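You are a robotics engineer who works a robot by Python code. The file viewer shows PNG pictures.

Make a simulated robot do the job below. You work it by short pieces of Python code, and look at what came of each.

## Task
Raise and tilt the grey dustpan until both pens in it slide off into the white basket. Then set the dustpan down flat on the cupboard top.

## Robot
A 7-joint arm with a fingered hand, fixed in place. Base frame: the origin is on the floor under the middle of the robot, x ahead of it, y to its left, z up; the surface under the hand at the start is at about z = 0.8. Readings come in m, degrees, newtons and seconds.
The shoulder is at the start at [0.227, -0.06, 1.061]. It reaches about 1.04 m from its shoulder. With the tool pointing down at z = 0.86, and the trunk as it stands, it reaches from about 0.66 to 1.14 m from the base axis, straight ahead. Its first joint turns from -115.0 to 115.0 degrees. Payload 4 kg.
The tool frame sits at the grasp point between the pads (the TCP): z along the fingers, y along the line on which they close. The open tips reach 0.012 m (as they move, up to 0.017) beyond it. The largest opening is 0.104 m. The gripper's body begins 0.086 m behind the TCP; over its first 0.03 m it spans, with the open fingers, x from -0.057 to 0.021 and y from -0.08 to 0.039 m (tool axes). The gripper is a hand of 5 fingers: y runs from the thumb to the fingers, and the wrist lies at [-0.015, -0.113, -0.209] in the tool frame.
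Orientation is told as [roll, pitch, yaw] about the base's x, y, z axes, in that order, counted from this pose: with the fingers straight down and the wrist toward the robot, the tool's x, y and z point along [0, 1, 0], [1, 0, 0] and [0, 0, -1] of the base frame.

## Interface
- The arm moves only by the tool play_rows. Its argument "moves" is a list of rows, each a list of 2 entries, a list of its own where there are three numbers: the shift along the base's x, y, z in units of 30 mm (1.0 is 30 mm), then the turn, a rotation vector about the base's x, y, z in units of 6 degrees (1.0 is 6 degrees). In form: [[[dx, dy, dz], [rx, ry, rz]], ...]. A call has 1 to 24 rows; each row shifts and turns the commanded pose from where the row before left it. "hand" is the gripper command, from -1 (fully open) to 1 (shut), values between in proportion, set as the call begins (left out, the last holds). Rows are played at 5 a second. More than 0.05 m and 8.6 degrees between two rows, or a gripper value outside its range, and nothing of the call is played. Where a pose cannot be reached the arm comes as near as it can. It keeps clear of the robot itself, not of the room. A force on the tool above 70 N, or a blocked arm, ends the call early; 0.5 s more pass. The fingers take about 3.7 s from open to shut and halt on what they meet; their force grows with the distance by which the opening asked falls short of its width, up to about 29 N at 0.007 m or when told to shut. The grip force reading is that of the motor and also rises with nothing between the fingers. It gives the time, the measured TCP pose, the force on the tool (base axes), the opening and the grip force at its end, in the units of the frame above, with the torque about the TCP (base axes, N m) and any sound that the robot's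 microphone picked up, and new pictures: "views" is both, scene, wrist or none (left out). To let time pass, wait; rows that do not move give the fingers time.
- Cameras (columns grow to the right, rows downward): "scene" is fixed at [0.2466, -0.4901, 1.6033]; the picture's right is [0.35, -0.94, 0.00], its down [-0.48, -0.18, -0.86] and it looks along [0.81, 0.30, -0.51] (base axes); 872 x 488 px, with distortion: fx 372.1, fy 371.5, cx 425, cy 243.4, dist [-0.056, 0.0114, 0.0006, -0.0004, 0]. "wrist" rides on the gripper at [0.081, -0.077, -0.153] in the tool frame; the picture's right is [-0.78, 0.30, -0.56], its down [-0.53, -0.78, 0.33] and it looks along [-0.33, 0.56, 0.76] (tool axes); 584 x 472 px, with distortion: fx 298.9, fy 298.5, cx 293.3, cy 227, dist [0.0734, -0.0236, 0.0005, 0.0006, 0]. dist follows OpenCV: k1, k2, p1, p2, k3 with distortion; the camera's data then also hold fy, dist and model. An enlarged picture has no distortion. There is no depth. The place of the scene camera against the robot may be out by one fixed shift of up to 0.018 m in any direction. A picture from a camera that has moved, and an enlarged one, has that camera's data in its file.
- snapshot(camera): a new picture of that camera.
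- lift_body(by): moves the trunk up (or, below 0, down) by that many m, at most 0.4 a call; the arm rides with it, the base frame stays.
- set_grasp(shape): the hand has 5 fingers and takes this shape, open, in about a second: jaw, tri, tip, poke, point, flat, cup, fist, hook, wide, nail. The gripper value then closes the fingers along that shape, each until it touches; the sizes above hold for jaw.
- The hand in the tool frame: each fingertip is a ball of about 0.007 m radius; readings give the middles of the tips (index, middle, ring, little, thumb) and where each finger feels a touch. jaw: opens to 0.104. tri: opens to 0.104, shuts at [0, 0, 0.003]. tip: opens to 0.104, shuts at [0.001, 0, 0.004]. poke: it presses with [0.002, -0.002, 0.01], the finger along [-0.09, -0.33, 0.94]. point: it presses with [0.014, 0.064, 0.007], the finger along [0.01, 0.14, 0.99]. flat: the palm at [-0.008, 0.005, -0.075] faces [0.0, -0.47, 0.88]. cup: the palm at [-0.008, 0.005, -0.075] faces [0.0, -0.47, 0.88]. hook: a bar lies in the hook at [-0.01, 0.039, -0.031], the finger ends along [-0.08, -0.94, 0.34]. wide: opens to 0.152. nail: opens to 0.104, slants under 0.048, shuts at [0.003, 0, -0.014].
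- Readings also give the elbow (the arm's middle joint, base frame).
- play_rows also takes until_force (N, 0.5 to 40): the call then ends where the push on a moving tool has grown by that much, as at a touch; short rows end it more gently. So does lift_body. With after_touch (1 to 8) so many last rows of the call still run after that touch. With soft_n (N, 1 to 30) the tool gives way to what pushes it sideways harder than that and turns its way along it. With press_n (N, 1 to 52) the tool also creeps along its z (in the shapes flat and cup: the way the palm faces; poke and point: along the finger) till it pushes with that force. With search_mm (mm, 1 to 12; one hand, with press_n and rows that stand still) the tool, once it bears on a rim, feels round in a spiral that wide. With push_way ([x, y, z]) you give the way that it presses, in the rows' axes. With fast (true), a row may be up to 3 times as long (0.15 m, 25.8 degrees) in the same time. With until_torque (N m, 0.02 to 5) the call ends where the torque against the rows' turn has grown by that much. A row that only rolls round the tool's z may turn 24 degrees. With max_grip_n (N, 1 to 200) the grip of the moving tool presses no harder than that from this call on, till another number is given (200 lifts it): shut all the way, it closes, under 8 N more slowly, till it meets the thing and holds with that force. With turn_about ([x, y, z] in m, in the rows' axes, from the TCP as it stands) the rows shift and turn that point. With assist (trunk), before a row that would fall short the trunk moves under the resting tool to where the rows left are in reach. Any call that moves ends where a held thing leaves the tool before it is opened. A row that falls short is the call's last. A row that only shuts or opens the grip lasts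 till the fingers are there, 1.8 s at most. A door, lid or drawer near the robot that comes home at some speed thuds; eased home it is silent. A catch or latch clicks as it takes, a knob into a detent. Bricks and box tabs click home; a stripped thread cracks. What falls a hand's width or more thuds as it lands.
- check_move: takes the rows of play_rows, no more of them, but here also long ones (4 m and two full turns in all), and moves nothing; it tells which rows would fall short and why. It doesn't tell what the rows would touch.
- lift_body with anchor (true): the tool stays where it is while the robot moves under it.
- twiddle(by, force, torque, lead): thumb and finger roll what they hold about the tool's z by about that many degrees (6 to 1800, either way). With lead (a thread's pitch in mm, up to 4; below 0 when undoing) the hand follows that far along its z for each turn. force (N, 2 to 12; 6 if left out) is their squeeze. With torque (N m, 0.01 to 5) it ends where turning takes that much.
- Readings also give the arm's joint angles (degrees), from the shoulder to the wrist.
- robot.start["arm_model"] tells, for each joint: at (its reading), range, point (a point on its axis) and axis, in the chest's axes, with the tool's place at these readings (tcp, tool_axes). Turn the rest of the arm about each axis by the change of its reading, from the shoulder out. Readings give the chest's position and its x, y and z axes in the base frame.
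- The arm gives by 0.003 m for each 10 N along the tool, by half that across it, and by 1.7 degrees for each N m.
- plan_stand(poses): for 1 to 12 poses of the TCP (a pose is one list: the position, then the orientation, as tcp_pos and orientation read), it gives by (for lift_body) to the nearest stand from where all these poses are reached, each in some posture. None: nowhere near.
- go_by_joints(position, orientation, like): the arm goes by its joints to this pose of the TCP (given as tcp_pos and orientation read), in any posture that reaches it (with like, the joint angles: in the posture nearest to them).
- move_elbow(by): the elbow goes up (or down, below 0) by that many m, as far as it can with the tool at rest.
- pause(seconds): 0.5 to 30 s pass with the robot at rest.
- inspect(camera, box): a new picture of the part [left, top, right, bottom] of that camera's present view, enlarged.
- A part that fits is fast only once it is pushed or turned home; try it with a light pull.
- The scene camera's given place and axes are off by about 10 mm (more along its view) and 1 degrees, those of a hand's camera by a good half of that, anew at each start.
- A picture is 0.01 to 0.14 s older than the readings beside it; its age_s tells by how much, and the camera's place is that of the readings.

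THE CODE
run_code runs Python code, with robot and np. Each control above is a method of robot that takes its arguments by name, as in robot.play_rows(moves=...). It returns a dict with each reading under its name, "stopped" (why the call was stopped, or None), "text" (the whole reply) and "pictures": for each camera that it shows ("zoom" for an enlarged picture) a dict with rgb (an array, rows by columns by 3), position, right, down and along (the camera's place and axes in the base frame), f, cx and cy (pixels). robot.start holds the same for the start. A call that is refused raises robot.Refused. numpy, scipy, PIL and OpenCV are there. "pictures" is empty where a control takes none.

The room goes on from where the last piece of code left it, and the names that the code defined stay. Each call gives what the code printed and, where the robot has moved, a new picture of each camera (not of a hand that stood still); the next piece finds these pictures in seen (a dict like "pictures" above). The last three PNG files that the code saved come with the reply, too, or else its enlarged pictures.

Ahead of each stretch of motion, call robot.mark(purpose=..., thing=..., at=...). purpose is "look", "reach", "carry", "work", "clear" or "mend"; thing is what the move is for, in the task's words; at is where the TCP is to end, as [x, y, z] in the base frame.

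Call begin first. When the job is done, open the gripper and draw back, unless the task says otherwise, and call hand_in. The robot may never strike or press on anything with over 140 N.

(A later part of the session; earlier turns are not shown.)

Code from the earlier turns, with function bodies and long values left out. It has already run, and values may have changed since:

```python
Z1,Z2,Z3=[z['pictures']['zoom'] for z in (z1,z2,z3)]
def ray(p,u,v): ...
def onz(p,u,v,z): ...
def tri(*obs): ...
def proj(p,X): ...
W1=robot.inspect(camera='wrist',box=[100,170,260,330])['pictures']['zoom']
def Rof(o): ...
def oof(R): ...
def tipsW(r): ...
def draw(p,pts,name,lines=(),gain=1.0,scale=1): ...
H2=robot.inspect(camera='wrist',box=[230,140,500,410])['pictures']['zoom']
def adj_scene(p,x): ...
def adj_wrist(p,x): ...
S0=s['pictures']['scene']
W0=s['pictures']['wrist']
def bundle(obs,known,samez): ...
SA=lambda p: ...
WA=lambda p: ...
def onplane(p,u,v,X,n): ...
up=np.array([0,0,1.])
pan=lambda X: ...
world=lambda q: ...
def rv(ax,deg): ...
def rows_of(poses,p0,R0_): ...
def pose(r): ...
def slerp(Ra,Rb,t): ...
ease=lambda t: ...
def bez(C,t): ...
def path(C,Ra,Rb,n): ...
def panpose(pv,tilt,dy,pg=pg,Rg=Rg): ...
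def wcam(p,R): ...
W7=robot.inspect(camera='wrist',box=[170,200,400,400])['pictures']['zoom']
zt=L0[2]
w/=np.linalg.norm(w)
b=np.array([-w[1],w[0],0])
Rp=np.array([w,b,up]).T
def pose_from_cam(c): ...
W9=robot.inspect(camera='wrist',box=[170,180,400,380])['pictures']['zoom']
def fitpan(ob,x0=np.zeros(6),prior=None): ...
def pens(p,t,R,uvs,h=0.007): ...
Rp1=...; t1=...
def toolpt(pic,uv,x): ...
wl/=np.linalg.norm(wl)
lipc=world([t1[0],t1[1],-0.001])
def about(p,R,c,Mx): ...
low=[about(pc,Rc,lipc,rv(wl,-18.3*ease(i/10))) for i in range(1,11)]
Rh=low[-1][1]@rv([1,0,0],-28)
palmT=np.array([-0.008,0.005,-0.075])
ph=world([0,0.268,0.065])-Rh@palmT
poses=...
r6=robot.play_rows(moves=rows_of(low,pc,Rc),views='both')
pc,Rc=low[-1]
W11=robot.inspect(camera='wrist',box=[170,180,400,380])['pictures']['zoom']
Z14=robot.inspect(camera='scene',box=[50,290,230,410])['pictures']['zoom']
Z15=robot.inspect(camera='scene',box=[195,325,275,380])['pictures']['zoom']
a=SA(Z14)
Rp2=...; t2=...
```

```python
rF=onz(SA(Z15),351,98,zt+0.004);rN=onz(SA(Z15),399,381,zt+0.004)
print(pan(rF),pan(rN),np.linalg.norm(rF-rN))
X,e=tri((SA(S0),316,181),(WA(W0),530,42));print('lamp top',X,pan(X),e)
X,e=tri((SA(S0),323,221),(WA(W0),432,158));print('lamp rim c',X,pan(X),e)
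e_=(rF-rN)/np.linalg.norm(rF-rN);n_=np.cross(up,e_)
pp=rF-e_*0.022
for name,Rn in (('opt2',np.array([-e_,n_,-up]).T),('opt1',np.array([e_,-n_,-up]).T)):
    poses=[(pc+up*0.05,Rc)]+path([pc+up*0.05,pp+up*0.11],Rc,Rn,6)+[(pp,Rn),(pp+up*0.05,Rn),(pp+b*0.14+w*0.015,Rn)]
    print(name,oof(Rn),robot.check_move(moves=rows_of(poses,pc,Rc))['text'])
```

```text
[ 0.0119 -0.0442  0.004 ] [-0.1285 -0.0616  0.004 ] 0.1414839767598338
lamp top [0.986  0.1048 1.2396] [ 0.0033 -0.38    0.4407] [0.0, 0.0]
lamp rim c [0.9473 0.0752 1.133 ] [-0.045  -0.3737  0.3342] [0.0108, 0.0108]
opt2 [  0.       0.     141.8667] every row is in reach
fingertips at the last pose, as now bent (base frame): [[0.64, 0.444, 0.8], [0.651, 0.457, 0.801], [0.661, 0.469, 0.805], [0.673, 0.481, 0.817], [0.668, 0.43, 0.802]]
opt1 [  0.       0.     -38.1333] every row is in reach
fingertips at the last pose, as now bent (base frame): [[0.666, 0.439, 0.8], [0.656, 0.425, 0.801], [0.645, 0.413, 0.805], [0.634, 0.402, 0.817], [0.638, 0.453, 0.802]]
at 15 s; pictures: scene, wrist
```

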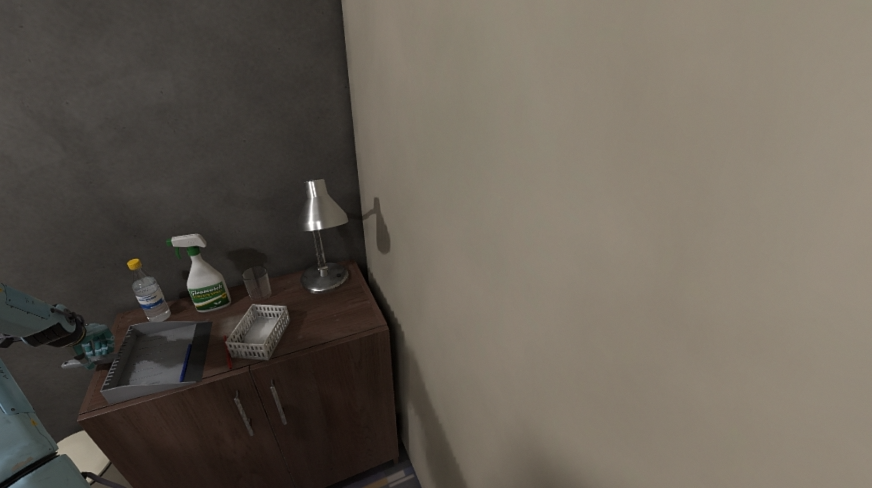

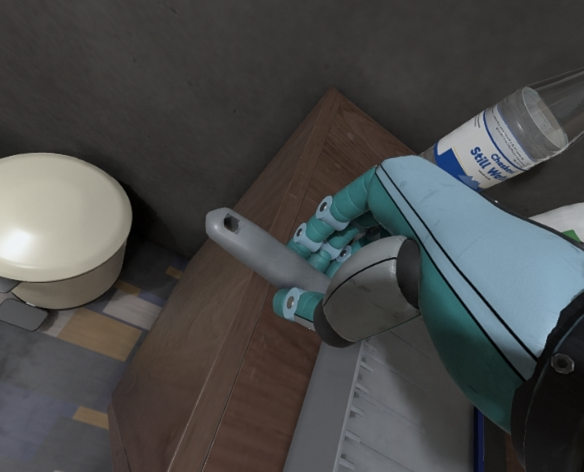

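```python
Z0=[[0,0,0],[0,0,0]]
def go(poses,pre=0,post=0,**kw):
    global pc,Rc
    r=robot.play_rows(moves=[Z0]*pre+rows_of(poses,pc,Rc)+[Z0]*post,**kw)
    if r['stopped']: print('STOPPED',r['stopped']);pc,Rc=pose(r)
    else: pc,Rc=poses[-1]
    return r
def brief(r):
    print('tcp',pan(np.array(r['tcp_pos'])),'aim',pan(pc),r['orientation'],'F',r.get('mean force',r['ft_force']),'T',r['wrist_torque'],'open',r['opening'],r['grip_force']);print(' tips',r['fingertips'],'\n touch',r.get('touch'))
robot.mark(purpose='mend',thing='grey dustpan',at=(pc+up*0.047).tolist())
r=go(path([pc,pc-up*0.003],Rc,rv(w,-0.7)@Rc,2));brief(r)
r=go(path([pc,pc+up*0.05],Rc,Rc,5),pre=6,hand=-0.1);brief(r)
robot.mark(purpose='mend',thing='red pen',at=pp.tolist())
r7=robot.set_grasp(shape='nail');print(r7['text'])
Z18=robot.inspect(camera='scene',box=[50,280,250,410])['pictures']['zoom']
Z19=robot.inspect(camera='scene',box=[40,295,140,375])['pictures']['zoom']
```

```text
tcp [0.0039 0.2785 0.047 ] aim [0.0038 0.2771 0.043 ] [3.1, 1.2, 44.4] F [0.4, 0.8, 3.3] T [0.12, 0.01, 0.14] open 0.0101 29.0
 tips [[0.0064, 0.0112, 0.0056], [-0.0111, 0.0121, 0.0039], [-0.0272, 0.0111, 0.0008], [-0.0427, 0.0078, -0.0126], [-0.0001, -0.0189, 0.003]] 
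 touch [[0.0065, 0.0073, 0.005], [-0.01, 0.0074, 0.0045], [-0.027, 0.0059, 0.0007], [-0.0421, 0.0042, -0.0097], [0.0003, -0.0139, 0.003]]
tcp [0.0044 0.2788 0.0951] aim [0.0038 0.2771 0.093 ] [3.0, 1.2, 44.5] F [0.0, 0.0, 0.3] T [0.04, 0.01, -0.01] open 0.0554 0.1
 tips [[0.0061, 0.0361, 0.0035], [-0.0105, 0.0354, 0.0037], [-0.0276, 0.0359, 0.0015], [-0.0429, 0.0381, -0.0117], [-0.0001, -0.0358, 0.0032]] 
 touch None
clock: 21.1
tcp_pos: [0.5224, 0.573, 0.8941]
orientation: [3.0, 1.2, 44.5]
ft_force: [-0.5, -0.7, 0.6]
wrist_torque: [-0.02, 0.0, 0.03]
opening: 0.0932
grip_force: 0.0
shape: nail
fingertips: [[-0.0001, 0.0576, 0.0023], [-0.0086, -0.0043, -0.0433], [-0.0244, -0.0074, -0.0537], [-0.0361, -0.0094, -0.0557], [0.0006, -0.0594, 0.0019]]
joint angles: [-81.0, 42.0, -20.7, 98.0, 11.8, 7.8, 14.9]
elbow: [0.2894, 0.2418, 1.3525]
trunk travel left (down, up): [-0.596, 0.314]
chest position: [0.2269, 0.0014, 1.0618]
chest axes: [[1.0, 0.0, -0.0007], [0.0, 1.0, -0.0008], [0.0007, 0.0008, 1.0]]
at 21 s; pictures: scene, wrist, 053_zoom.png, 054_zoom.png
```

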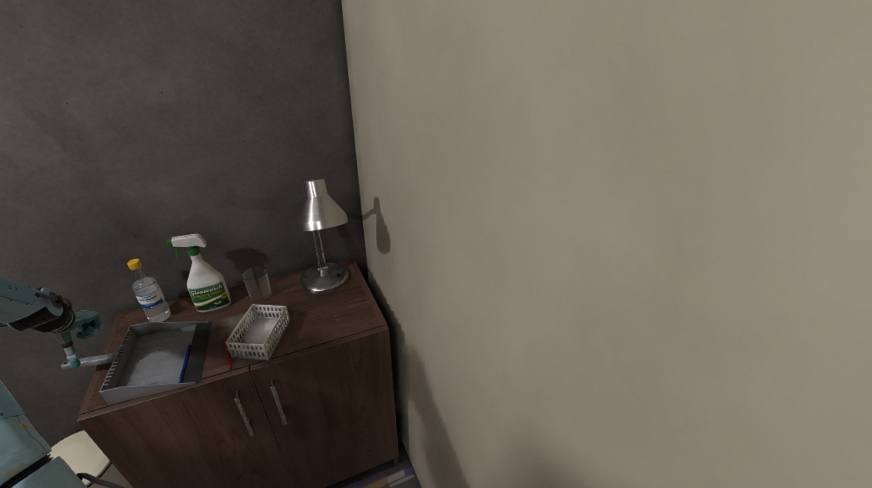

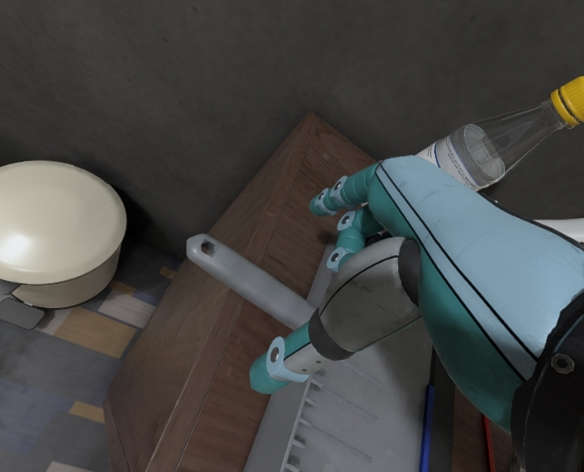

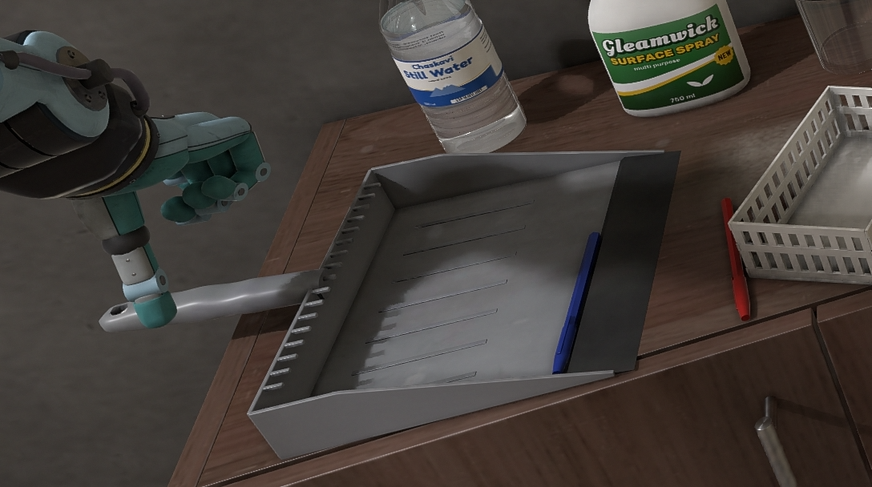

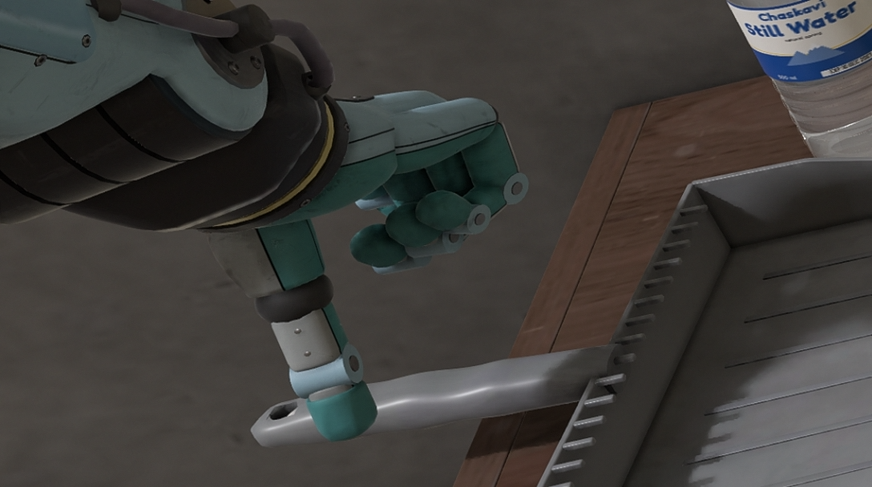

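```python
rF=onz(SA(Z18),726,199,zt+0.004);rN=onz(SA(Z18),745,317,zt+0.004);print(pan(rF),pan(rN))
e_=(rF-rN)/np.linalg.norm(rF-rN);n_=np.cross(up,e_)
pp=rF-e_*0.024
Rn=np.array([-e_,n_,-up]).T
robot.mark(purpose='mend',thing='red pen',at=pp.tolist())
pa=pp+up*0.045
r8=go(path([pc,pc+up*0.03-b*0.1,pp+up*0.13,pa],Rc,Rn,20),hand=0.62,views='both');print(r8['text']);brief(r8)
W12=robot.inspect(camera='wrist',box=[200,180,430,380])['pictures']['zoom']
Z20=robot.inspect(camera='scene',box=[180,280,300,380])['pictures']['zoom']
```

```text
[ 0.0134 -0.0444  0.004 ] [-0.1273 -0.0611  0.004 ]
clock: 26.0
tcp_pos: [0.7421, 0.3299, 0.8498]
orientation: [0.3, -0.4, 141.4]
ft_force: [0.4, -0.7, -0.1]
wrist_torque: [-0.01, -0.02, -0.01]
opening: 0.0195
grip_force: 0.0
shape: nail
fingertips: [[0.003, 0.0176, -0.0135], [-0.0093, -0.0038, -0.0466], [-0.0245, -0.0068, -0.0552], [-0.0373, -0.0078, -0.0606], [0.0018, -0.0177, -0.015]]
joint angles: [1.4, 73.8, 63.8, 71.9, -25.7, 68.8, -92.7]
elbow: [0.6421, -0.031, 1.1613]
joints allow a turn about the tool's z of: [300.0, -100.0]
trunk travel left (down, up): [-0.596, 0.314]
chest position: [0.2285, 0.0004, 1.0618]
chest axes: [[1.0, 0.0, -0.0012], [0.0, 1.0, -0.0002], [0.0012, 0.0002, 1.0]]
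tcp [-0.0111 -0.0484  0.0509] aim [-0.0104 -0.0472  0.049 ] [0.3, -0.4, 141.4] F [0.4, -0.7, -0.1] T [-0.01, -0.02, -0.01] open 0.0195 0.0
 tips [[0.003, 0.0176, -0.0135], [-0.0093, -0.0038, -0.0466], [-0.0245, -0.0068, -0.0552], [-0.0373, -0.0078, -0.0606], [0.0018, -0.0177, -0.015]] 
 touch None
at 26 s; pictures: scene, wrist, 057_zoom.png, 058_zoom.png
```

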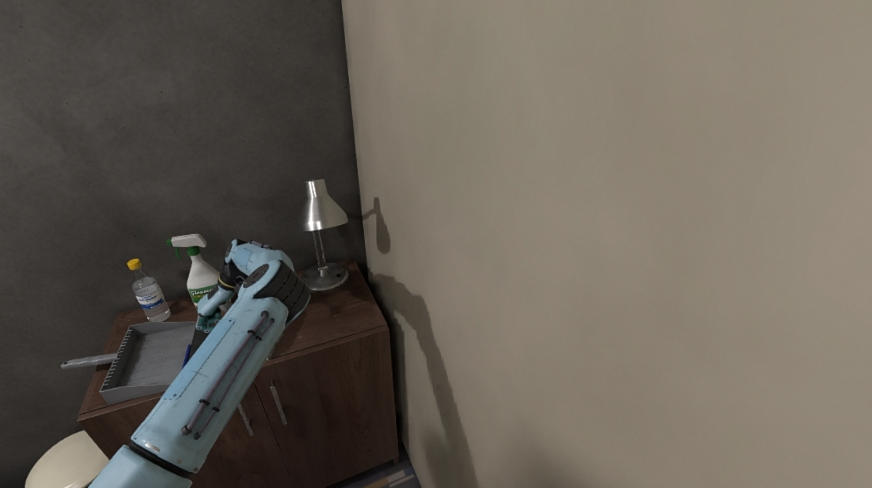

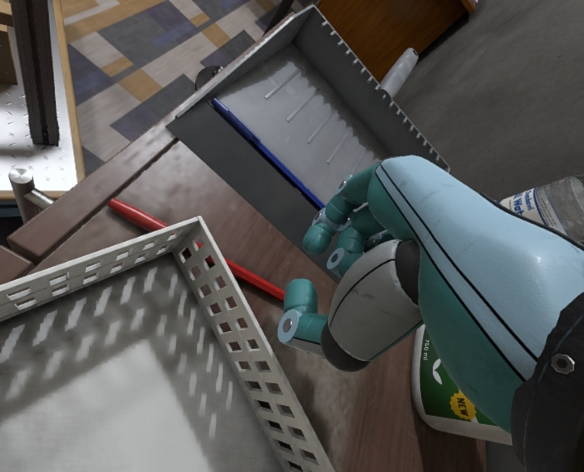

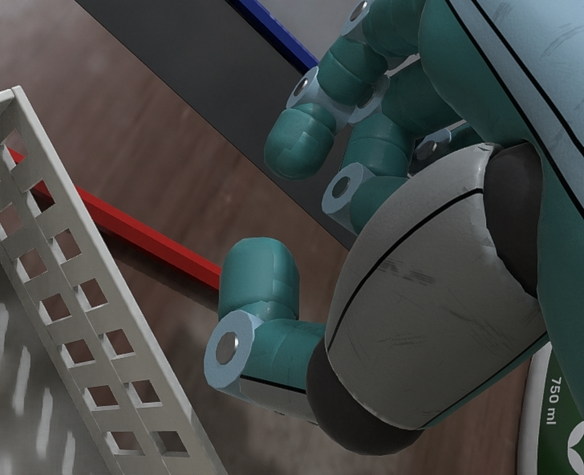

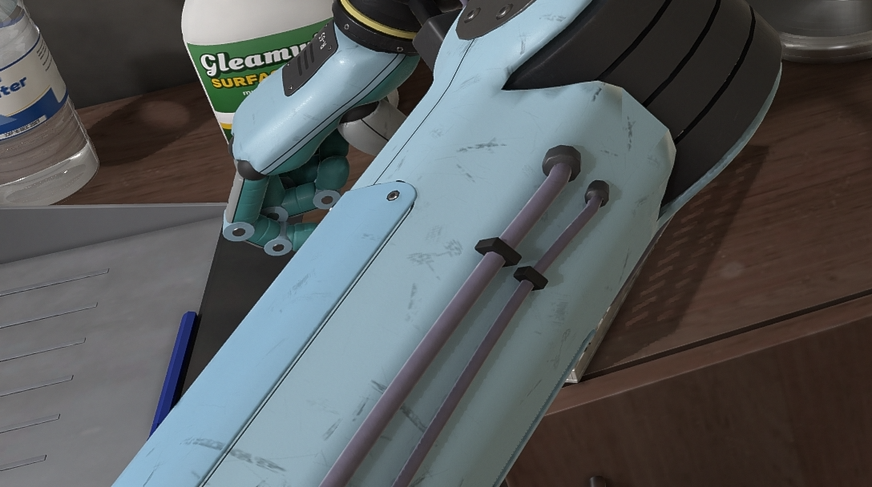

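```python
W13=r8['pictures']['wrist']
p_,R_=pose_from_cam(W12);print(pan(p_))
ip=toolpt(W12,(228,347),0.0125);print('IP',ip,'IP outer',toolpt(W12,(213,388),0.0125),'MCP outer',toolpt(W12,(350,448),0.005),toolpt(W12,(312,400),0.012))
print('pen',[pan(onz(WA(W12),*uv,zt+0.004)) for uv in [(95,208),(160,246),(216,278)]],pan(onz(WA(W13),110,203,zt+0.004)))
rim=[onz(WA(W12),*uv,zt+0.06) for uv in [(19,86),(120,280),(226,470)]];print('rim',[pan(x) for x in rim],[R_.T@(x-p_) for x in rim])
print('tri cap end',*[ (pan(X),e) for X,e in [tri((WA(W13),110,203),(SA(Z18),745,317))]])
print('tri bNL',*[ (pan(X),e) for X,e in [tri((WA(W12),19,86),(SA(Z2),251,334),(WA(W1),139,389))]])
dw=(rim[2]-rim[0]);dw/=np.linalg.norm(dw);nw=np.cross(up,dw)
for q in [toolpt(W12,(213,388),0.0125),toolpt(W12,(350,448),0.005),toolpt(W12,(312,400),0.012)]:print('clear',(p_+R_@q-rim[0])@nw)
draw(WA(W12),list(tipsW(r8))+[pp,rF],'a.png',scale=2,gain=1.4)
```

```text
[-0.0128 -0.0478  0.0498]
IP [ 0.0125 -0.0412 -0.0308] IP outer [ 0.0125 -0.0492 -0.03  ] MCP outer [ 0.005  -0.0566 -0.0631] [ 0.012  -0.052  -0.0605]
pen [array([-0.0411, -0.0484,  0.004 ]), array([-0.0171, -0.046 ,  0.004 ]), array([ 0.0048, -0.0437,  0.004 ])] [-0.1265 -0.0603  0.004 ]
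rim [array([-0.0815, -0.0609,  0.06  ]), array([-0.04  , -0.0838,  0.06  ]), array([ 0.0009, -0.1047,  0.06  ])] [array([ 0.0697, -0.0052, -0.01  ]), array([ 0.0312, -0.0326, -0.0103]), array([-0.0072, -0.0581, -0.0106])]
tri cap end (array([-0.1266, -0.0605,  0.0035]), [0.0004, 0.0004])
tri bNL (array([-0.0827, -0.0622,  0.0606]), [0.0015, 0.0006, 0.001])
clear -0.0038735616110160223
clear -0.0058541658467721105
clear -0.006025769787222925
at 26 s; pictures: a.png
```

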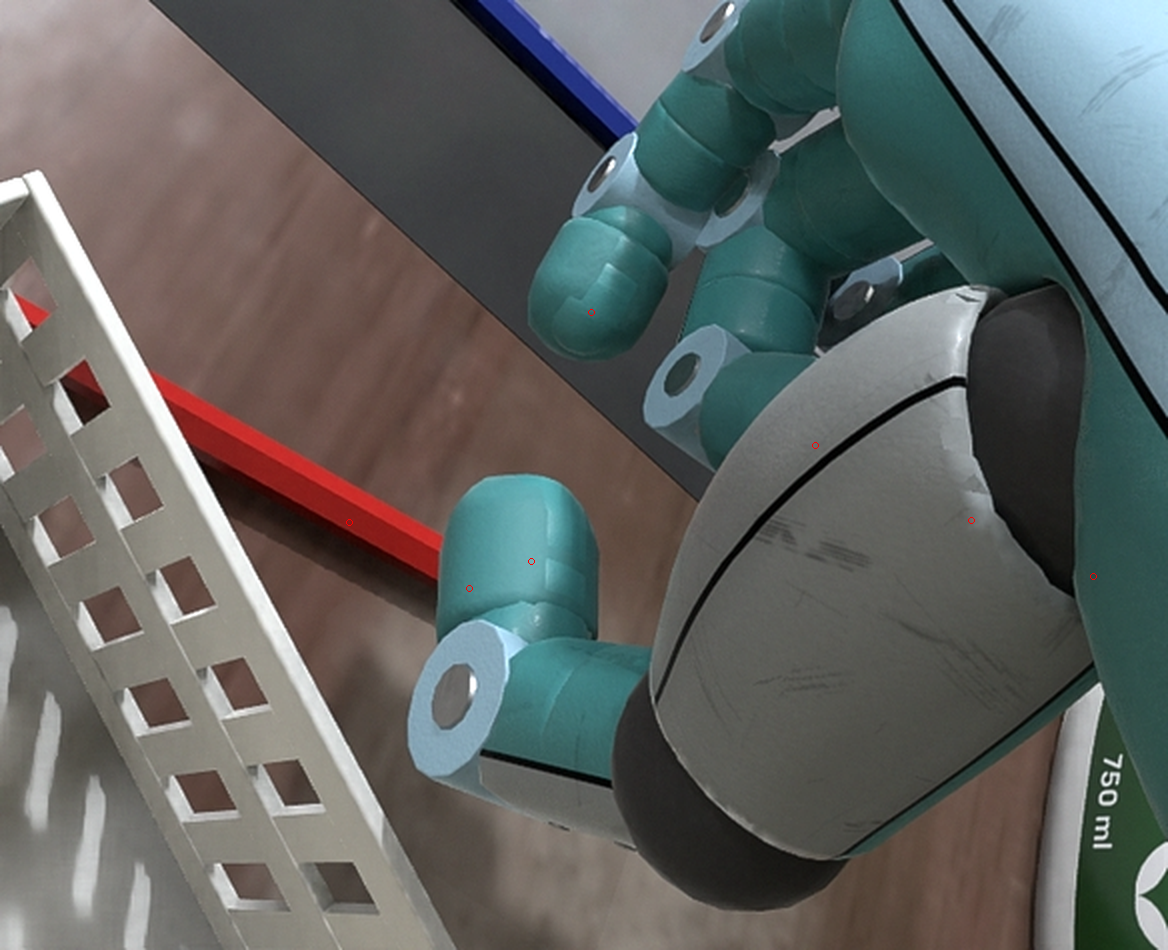

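```python
tipm=np.array([0.0025,0,-0.0143])
Rn2=rv(n_,8)@Rn
print('tool z',Rp.T@Rn2[:,2])
pn=world([-0.002,-0.0442,0.011])-Rn2@tipm
robot.mark(purpose='mend',thing='red pen',at=(pn-up*0.005).tolist())
r9=go(path([pc,pn+up*0.035,pn],Rc,Rn2,7),views='both');brief(r9)
W14=robot.inspect(camera='wrist',box=[200,180,430,380])['pictures']['zoom']
p_,R_=pose_from_cam(W14);print(pan(p_+R_@tipm),[pan(x) for x in tipsW(r9)])
```

```text
tool z [-0.1382 -0.0164 -0.9903]
tcp [-0.0027 -0.0463 -0.0008] aim [-0.0015 -0.0441 -0.0035] [7.9, -0.1, 141.4] F [-0.8, 0.0, 0.3] T [0.0, 0.01, 0.03] open 0.0195 0.1
 tips [[0.003, 0.0176, -0.0135], [-0.0093, -0.0038, -0.0466], [-0.0245, -0.0068, -0.0552], [-0.0373, -0.0078, -0.0606], [0.0018, -0.0177, -0.015]] 
 touch None
[-0.0034 -0.0451  0.0126] [array([-0.0058, -0.0289,  0.013 ]), array([ 0.0132, -0.0483,  0.0441]), array([ 0.0297, -0.0494,  0.0505]), array([ 0.0432, -0.0489,  0.0541]), array([-0.0004, -0.0638,  0.0143])]
at 28 s; pictures: scene, wrist, 061_zoom.png
```

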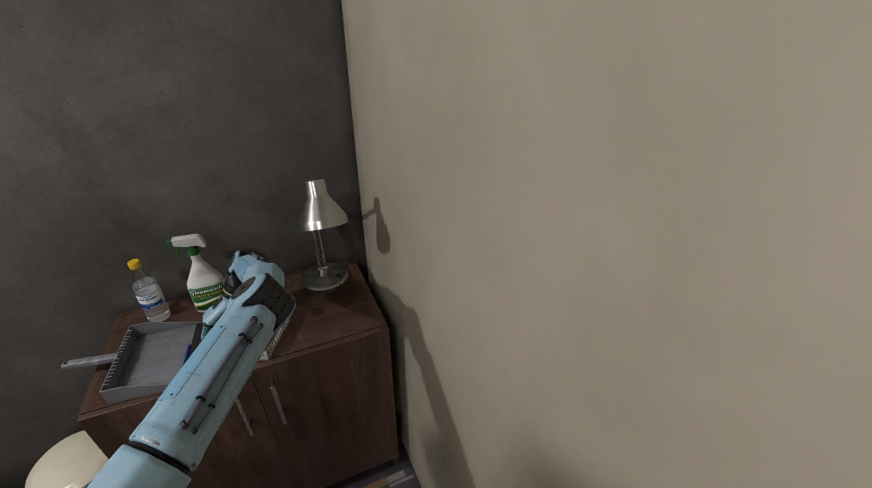

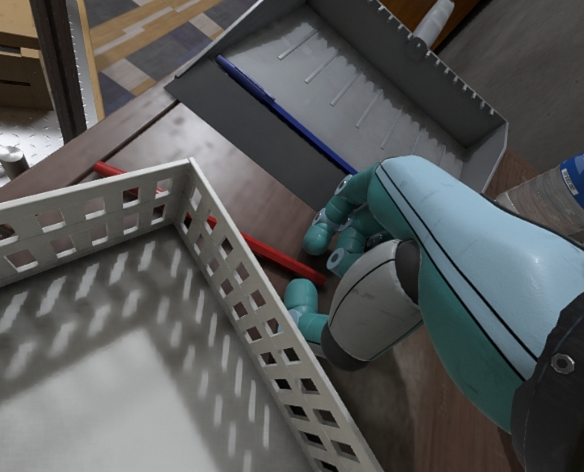

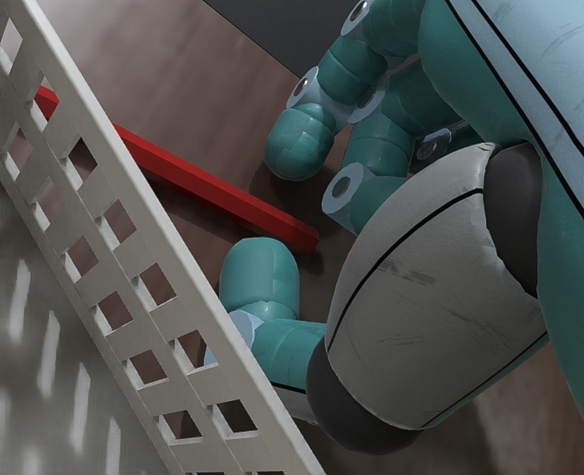

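```python
r=robot.play_rows(moves=[Z0]*4,press_n=3);print(r['text'])
if (r.get('mean force') or r['ft_force'])[2]>1.0 or r['ft_force'][2]>2:
    r10=robot.play_rows(moves=[Z0]*6,press_n=3,hand=1,max_grip_n=5,views='both');print(r10['text']);brief(r10)
W15=robot.inspect(camera='wrist',box=[200,180,430,380])['pictures']['zoom']
```

```text
clock: 28.8
tcp_pos: [0.7453, 0.3376, 0.7939]
orientation: [7.9, -0.1, 141.3]
ft_force: [-0.3, -0.2, -0.1]
mean force: [0.0, 0.14, 0.01]
wrist_torque: [-0.01, -0.03, 0.04]
opening: 0.0195
grip_force: 0.1
shape: nail
fingertips: [[0.003, 0.0176, -0.0135], [-0.0093, -0.0038, -0.0466], [-0.0245, -0.0068, -0.0552], [-0.0373, -0.0078, -0.0606], [0.0018, -0.0177, -0.015]]
touch: [-, -, -, -, [-0.0025, -0.0152, -0.0068]]
joint angles: [-5.4, 80.0, 59.4, 60.6, -25.7, 75.6, -92.3]
elbow: [0.6452, 0.0156, 1.1162]
joints allow a turn about the tool's z of: [270.0, -60.0]
trunk travel left (down, up): [-0.596, 0.314]
chest position: [0.2285, 0.0005, 1.0618]
chest axes: [[1.0, 0.0, -0.0012], [0.0, 1.0, -0.0003], [0.0012, 0.0003, 1.0]]
at 29 s; pictures: scene, wrist, 064_zoom.png
```

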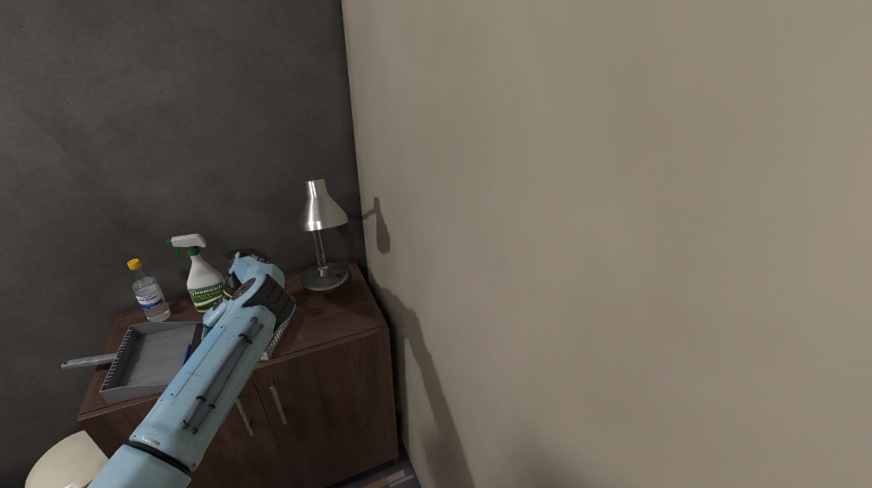

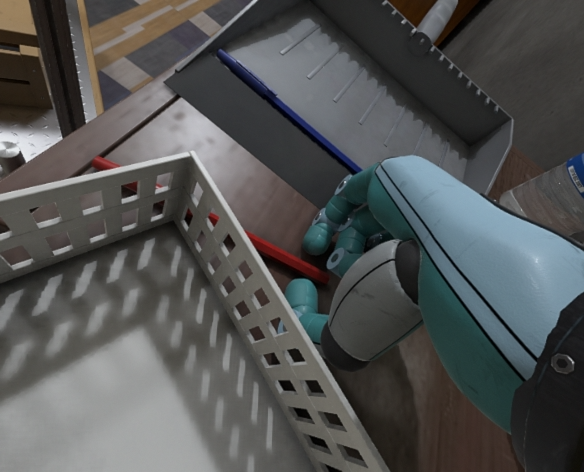

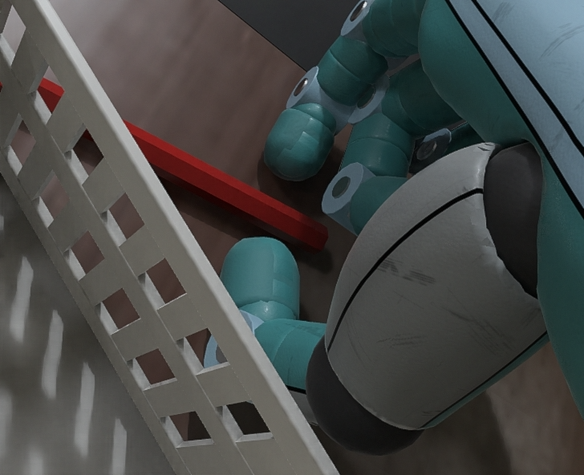

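```python
r10=robot.play_rows(moves=[Z0]*7,press_n=3,hand=1,max_grip_n=5,views='both');print(r10['text']);brief(r10)
W15=robot.inspect(camera='wrist',box=[200,180,430,380])['pictures']['zoom']
```

```text
clock: 31.1
tcp_pos: [0.7448, 0.3375, 0.7935]
orientation: [7.9, -0.1, 141.3]
ft_force: [-0.2, 0.1, 3.5]
mean force: [-0.3, 0.96, 2.94]
wrist_torque: [0.01, -0.01, 0.01]
opening: 0.0032
grip_force: 4.9
shape: nail
fingertips: [[0.0044, 0.0071, -0.0139], [-0.0081, -0.0026, -0.0563], [-0.0254, -0.0048, -0.0637], [-0.0366, -0.0059, -0.0684], [0.0036, -0.0128, -0.0152]]
touch: [[0.004, 0.0025, -0.0111], -, -, -, [0.002, -0.0059, -0.0109]]
joint angles: [-5.4, 80.0, 59.3, 60.7, -25.7, 75.5, -92.3]
elbow: [0.6452, 0.0156, 1.1162]
joints allow a turn about the tool's z of: [270.0, -60.0]
trunk travel left (down, up): [-0.596, 0.314]
chest position: [0.2284, 0.0004, 1.0619]
chest axes: [[1.0, 0.0, -0.0011], [0.0, 1.0, -0.0002], [0.0011, 0.0002, 1.0]]
tcp [-0.0038 -0.0449 -0.0054] aim [-0.0015 -0.0441 -0.0035] [7.9, -0.1, 141.3] F [-0.3, 0.96, 2.94] T [0.01, -0.01, 0.01] open 0.0032 4.9
 tips [[0.0044, 0.0071, -0.0139], [-0.0081, -0.0026, -0.0563], [-0.0254, -0.0048, -0.0637], [-0.0366, -0.0059, -0.0684], [0.0036, -0.0128, -0.0152]] 
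 touch [[0.004, 0.0025, -0.0111], None, None, None, [0.002, -0.0059, -0.0109]]
at 31 s; pictures: scene, wrist, 067_zoom.png
```

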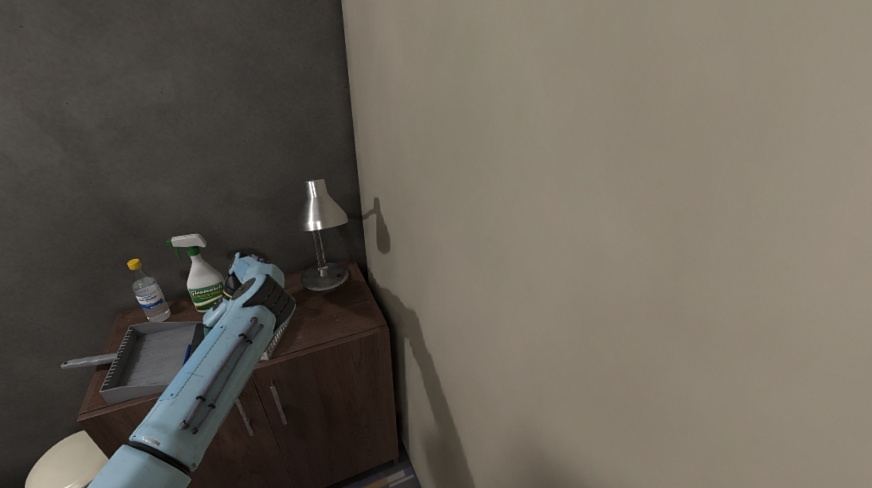

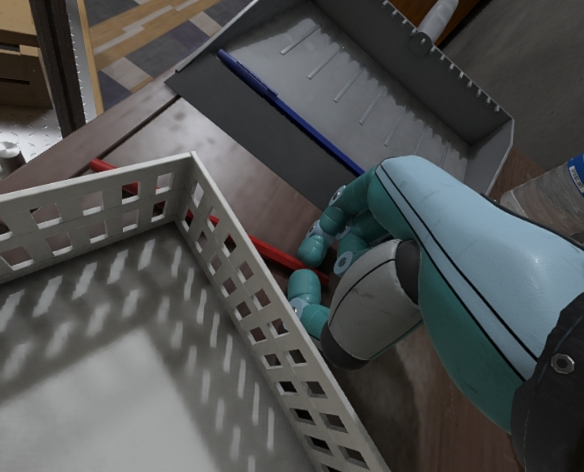

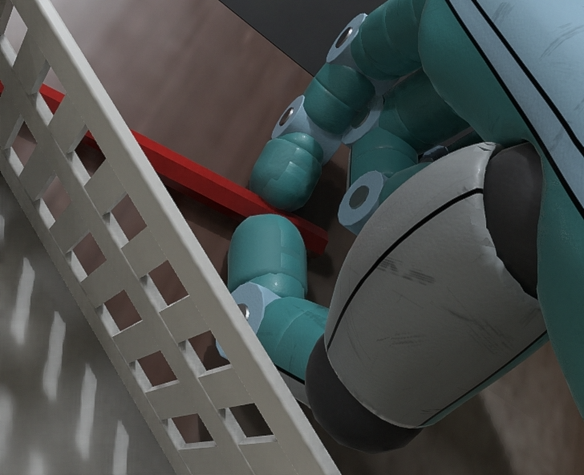

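```python
pc=pn+Rn2[:,2]*0.004
r11=go([(pc+up*0.008*i+b*0.004*(i-1),Rc) for i in (1,2,3,4)],views='both');brief(r11)
W16=robot.inspect(camera='wrist',box=[60,120,400,380])['pictures']['zoom']
```

```text
tcp [-0.0029 -0.033   0.0249] aim [-0.0021 -0.0322  0.0245] [7.9, -0.1, 141.4] F [0.0, 0.0, 0.1] T [-0.04, 0.01, -0.03] open 0.0024 4.8
 tips [[0.0035, 0.0059, -0.0129], [-0.0081, -0.0026, -0.0563], [-0.0254, -0.0048, -0.0637], [-0.0366, -0.0059, -0.0684], [0.003, -0.0108, -0.0147]] 
 touch [[0.0027, 0.0007, -0.0105], None, None, None, [0.0033, -0.0061, -0.0099]]
at 33 s; pictures: scene, wrist, 070_zoom.png
```

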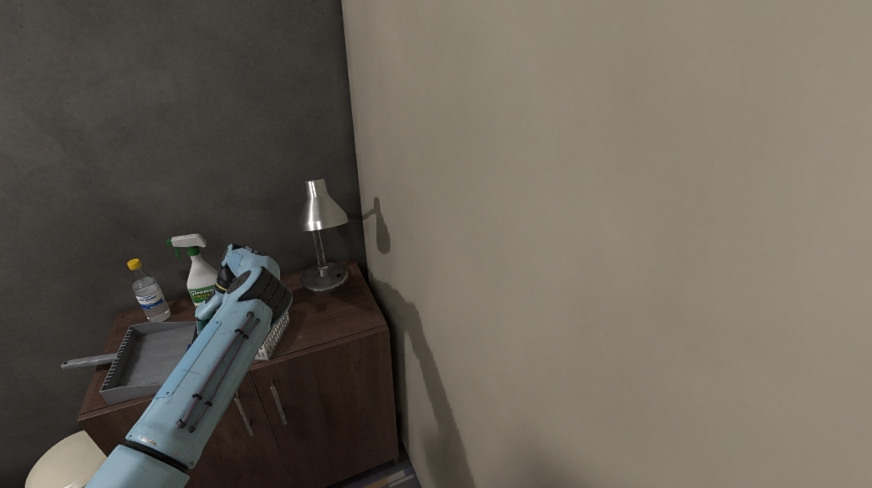

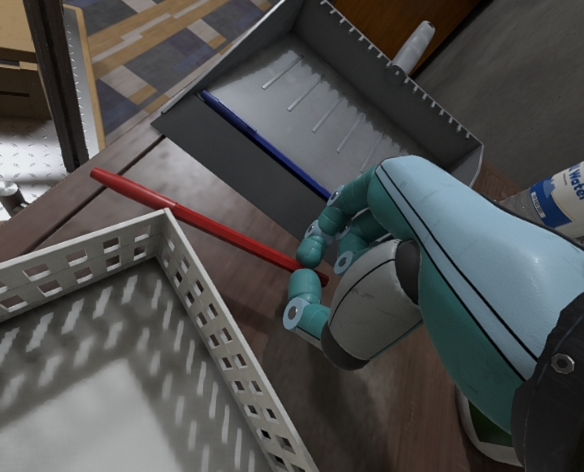

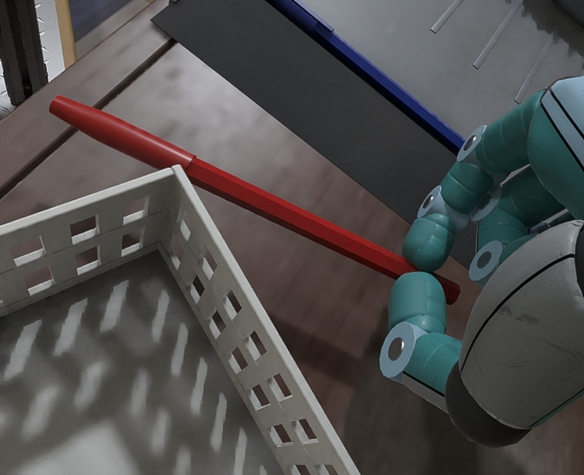

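```python
p_,R_=pose_from_cam(W16);pinT=np.array([0.003,-0.0027,-0.0102]);pin=p_+R_@pinT
far=onz(WA(W16),457,294,pin[2]+0.001);print('far',pan(far),'pinch',pan(pin))
o_,d_=ray(WA(W16),53,104)
for z in (0.035,0.03,0.025,0.02,0.01,0.004):
    X=o_+d_*(zt+z-o_[2])/d_[2];print(pan(X),np.linalg.norm(X-far))
a=SA(Z18);Wf=WA(r11['pictures']['wrist'])
t3,Rp3=fitpan([(a,'lipfar',(680,151)),(a,'lipnear',(636,369)),(a,'wf',(665,151)),(a,'wn',(613,373)),(a,'ntc',(247,414)),(a,'nbc',(281,459)),(a,'ftc',(369,170)),(WA(W16),'lipnear',(151,19))])
pens(Wf,t3,Rp3,{'bN':(202,93),'bmid':(320,187)},h=0.007)
pens(a,t3,Rp3,{'bF':(595,233),'bN':(558,373)},h=0.007)
```

```text
far [ 0.0121 -0.0327  0.0344] pinch [-0.0051 -0.0368  0.0334]
[-0.1235 -0.0547  0.035 ] 0.13737759448922277
[-0.1258 -0.0525  0.03  ] 0.13940545588123568
[-0.1281 -0.0503  0.025 ] 0.1416534127339071
[-0.1304 -0.0481  0.02  ] 0.1441111657602138
[-0.1351 -0.0436  0.01  ] 0.1496138270871755
[-0.1379 -0.041   0.004 ] 0.15326277239752925
lip c [-0.0212  0.0048 -0.0004] roll,tilt,yaw [-0.0776 -0.2021 -4.4866] res [ 0.1 -0.3 -3.3  0.2 -0.9 -0.5 -0.1 -1.9  1.   1.1 -1.8 -1.1  1.   0.7
 -1.9  1.9]
{'lipfar': [0.0989, -0.0046, -0.0003], 'lipnear': [-0.1414, 0.0142, -0.0006], 'nbc': [-0.1245, 0.2296, -0.0014], 'ftc': [0.1167, 0.2108, 0.044]}
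bN [-0.1148  0.0496  0.007 ] [-0.1318  0.0632  0.0062]
bmid [0.0043 0.0522 0.007 ] [-0.0128  0.0566  0.0064]
bF [0.0291 0.0485 0.007 ] [0.0116 0.0509 0.0064]
bN [-0.113   0.0474  0.007 ] [-0.1302  0.0609  0.0062]
at 33 s; pictures: none, as the robot has not moved
```

```python
Rq=rv(up,-11.5)@Rc
tgt=world(t3+Rp3@np.array([0.016,0.096,0]));
off=(pc+Rc@pinT)-pin
pq=tgt+off-Rq@pinT;pq[2]=zt-0.0035
robot.mark(purpose='mend',thing='red pen',at=pq.tolist())
r12=go(path([pc,pc+b*0.04+w*0.008+up*0.01,pq+up*0.055,pq],Rc,Rq,13),views='both');brief(r12)
W17=robot.inspect(camera='wrist',box=[60,120,400,380])['pictures']['zoom']
```

```text
tcp [ 0.0042  0.1038 -0.0005] aim [ 0.0058  0.1036 -0.0035] [7.8, 0.0, 130.1] F [-0.1, -1.3, 2.7] T [0.0, -0.05, -0.03] open 0.0025 4.6
 tips [[0.0041, 0.0063, -0.0139], [-0.0081, -0.0026, -0.0563], [-0.0254, -0.0048, -0.0637], [-0.0366, -0.0059, -0.0684], [0.0029, -0.0098, -0.0161]] 
 touch [[0.0017, 0.001, -0.0096], None, None, None, [0.0033, -0.006, -0.011]]
at 35 s; pictures: scene, wrist, 073_zoom.png
```

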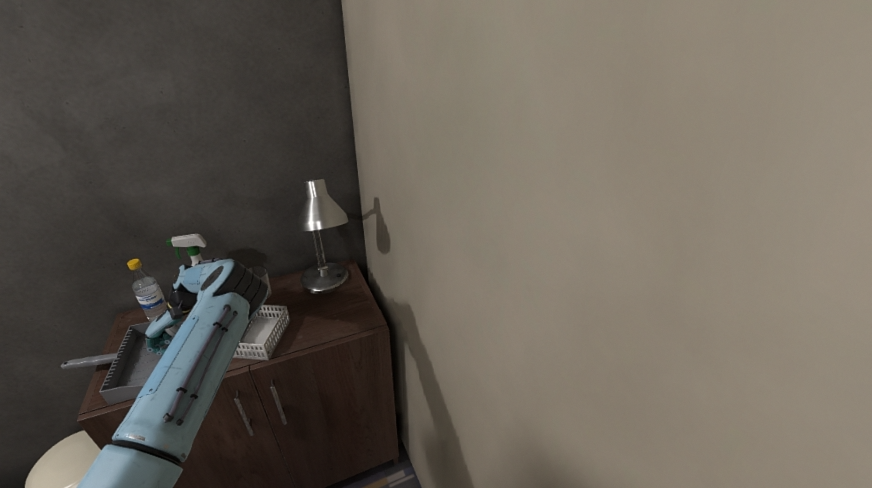

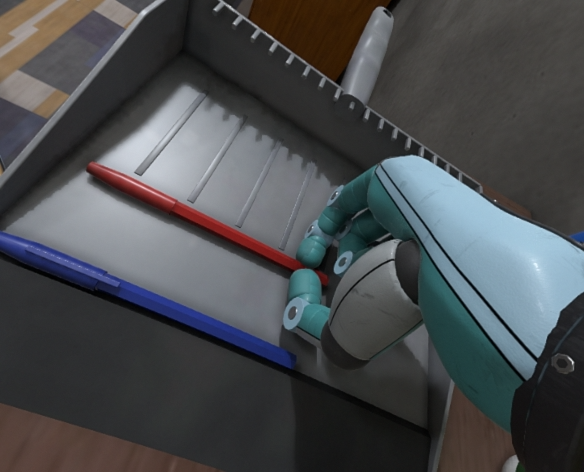

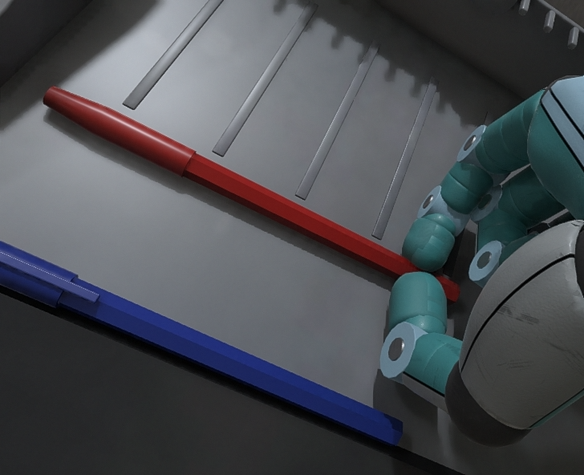

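```python
Rp3=rv(up,-4.5);t3=np.array([-0.021,0.005,0])
inpan=lambda q:world(t3+Rp3@np.array(q,float))
w3,b3=Rp@Rp3[:,0],Rp@Rp3[:,1]
Rh=rv(w3,4)@np.array([b3,w3,-up]).T@rv([1,0,0],-28)
print('palm faces',Rp.T@Rh@[0,-0.47,0.88])
pso=inpan([-0.015,0.268,0.15])-Rh@palmT
robot.mark(purpose='mend',thing='grey dustpan',at=(pso-up*0.08).tolist())
r=go([(pc+up*0.003,Rc)],post=3,hand=0.58);brief(r)
Cc=[pc,pc+up*0.10,pso+up*0.05-b*0.05,pso];n=18
poses=[(bez(Cc,ease(i/n)),slerp(Rc,Rh,ease(np.clip((i-3)/(n-3),0,1)))) for i in range(1,n+1)]
print(robot.check_move(moves=rows_of(poses,pc,Rc))['text'])
r13=go(poses);brief(r13)
r14=robot.set_grasp(shape='hook');print(r14['text'])
Z21=robot.inspect(camera='scene',box=[30,280,250,410])['pictures']['zoom']
Z22=robot.inspect(camera='scene',box=[30,295,140,375])['pictures']['zoom']
```

```text
palm faces [ 0.0036  0.0695 -0.9952]
tcp [0.0036 0.1025 0.0005] aim [ 0.0058  0.1036 -0.0005] [7.8, 0.0, 130.1] F [-0.19, 0.14, -0.18] T [0.01, -0.01, 0.02] open 0.0223 0.1
 tips [[0.0023, 0.0184, -0.0139], [-0.0075, -0.0042, -0.0486], [-0.0249, -0.006, -0.0585], [-0.0363, -0.0097, -0.0636], [0.0025, -0.0188, -0.0143]] 
 touch None
every row is in reach
fingertips at the last pose, as now bent (base frame): [[0.534, 0.59, 0.903], [0.514, 0.559, 0.922], [0.52, 0.541, 0.929], [0.524, 0.529, 0.931], [0.508, 0.57, 0.886]]
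Traceback (most recent call last):
  File "code30", line 13, in <module>
    r13=go(poses);brief(r13)
  File "code21", line 5, in go
    r=robot.play_rows(moves=[Z0]*pre+rows_of(poses,pc,Rc)+[Z0]*post,**kw)
Refused: row 9 steps farther than a row can; nothing moved
at 37 s; pictures: scene, wrist
```

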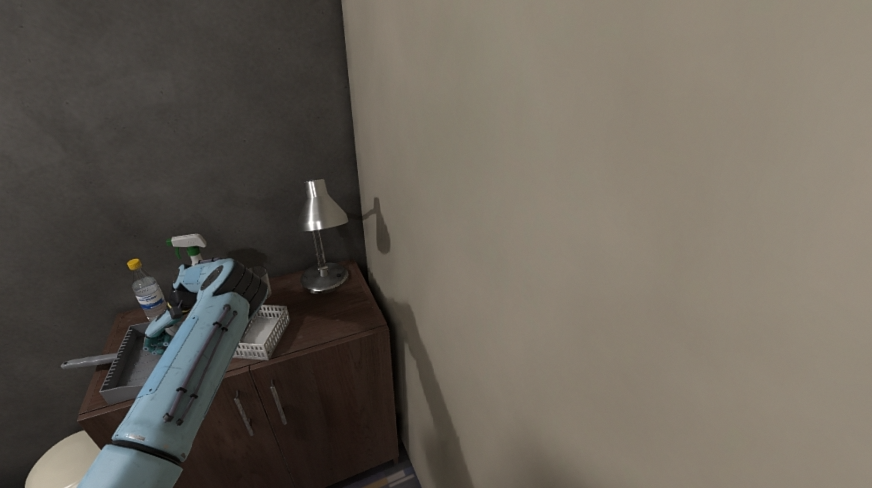

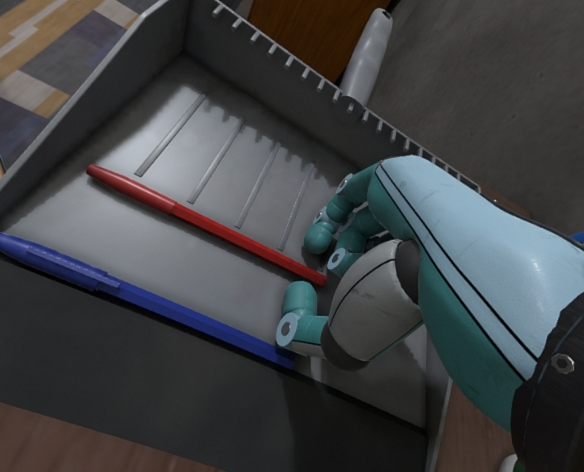

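```python
n=22
poses=[(bez(Cc,ease(i/n)),slerp(Rc,Rh,ease(np.clip((i-3)/(n-3),0,1)))) for i in range(1,n+1)]
r13=go(poses);brief(r13)
r14=robot.set_grasp(shape='hook');print(r14['text'])
Z21=robot.inspect(camera='scene',box=[30,280,250,410])['pictures']['zoom']
Z22=robot.inspect(camera='scene',box=[30,295,140,375])['pictures']['zoom']
```

```text
tcp [0.0145 0.2824 0.0823] aim [0.0168 0.2837 0.0822] [4.5, -27.9, 38.1] F [-0.4, 0.6, 0.4] T [-0.02, -0.03, -0.03] open 0.0226 0.1
 tips [[0.0023, 0.0184, -0.0139], [-0.0074, -0.0041, -0.0467], [-0.0244, -0.0062, -0.055], [-0.0366, -0.0082, -0.0607], [0.0025, -0.0188, -0.0143]] 
 touch None
clock: 43.3
tcp_pos: [0.5269, 0.5827, 0.881]
orientation: [4.4, -27.8, 38.1]
ft_force: [-0.1, -1.5, -0.1]
wrist_torque: [-0.01, 0.02, -0.01]
opening: 0.04
grip_force: 0.1
shape: hook
fingertips: [[0.0085, 0.0346, -0.0153], [-0.0099, 0.0407, -0.0082], [-0.028, 0.0313, -0.0154], [-0.047, 0.0242, -0.0285], [0.0486, 0.049, -0.0421]]
joint angles: [-54.4, 47.1, 22.6, 110.1, 41.1, -53.4, -27.5]
elbow: [0.412, 0.2226, 1.3244]
trunk travel left (down, up): [-0.597, 0.313]
chest position: [0.2282, 0.0015, 1.0615]
chest axes: [[1.0, 0.0, -0.0008], [0.0, 1.0, -0.0008], [0.0008, 0.0008, 1.0]]
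at 43 s; pictures: scene, wrist, 081_zoom.png, 082_zoom.png
```

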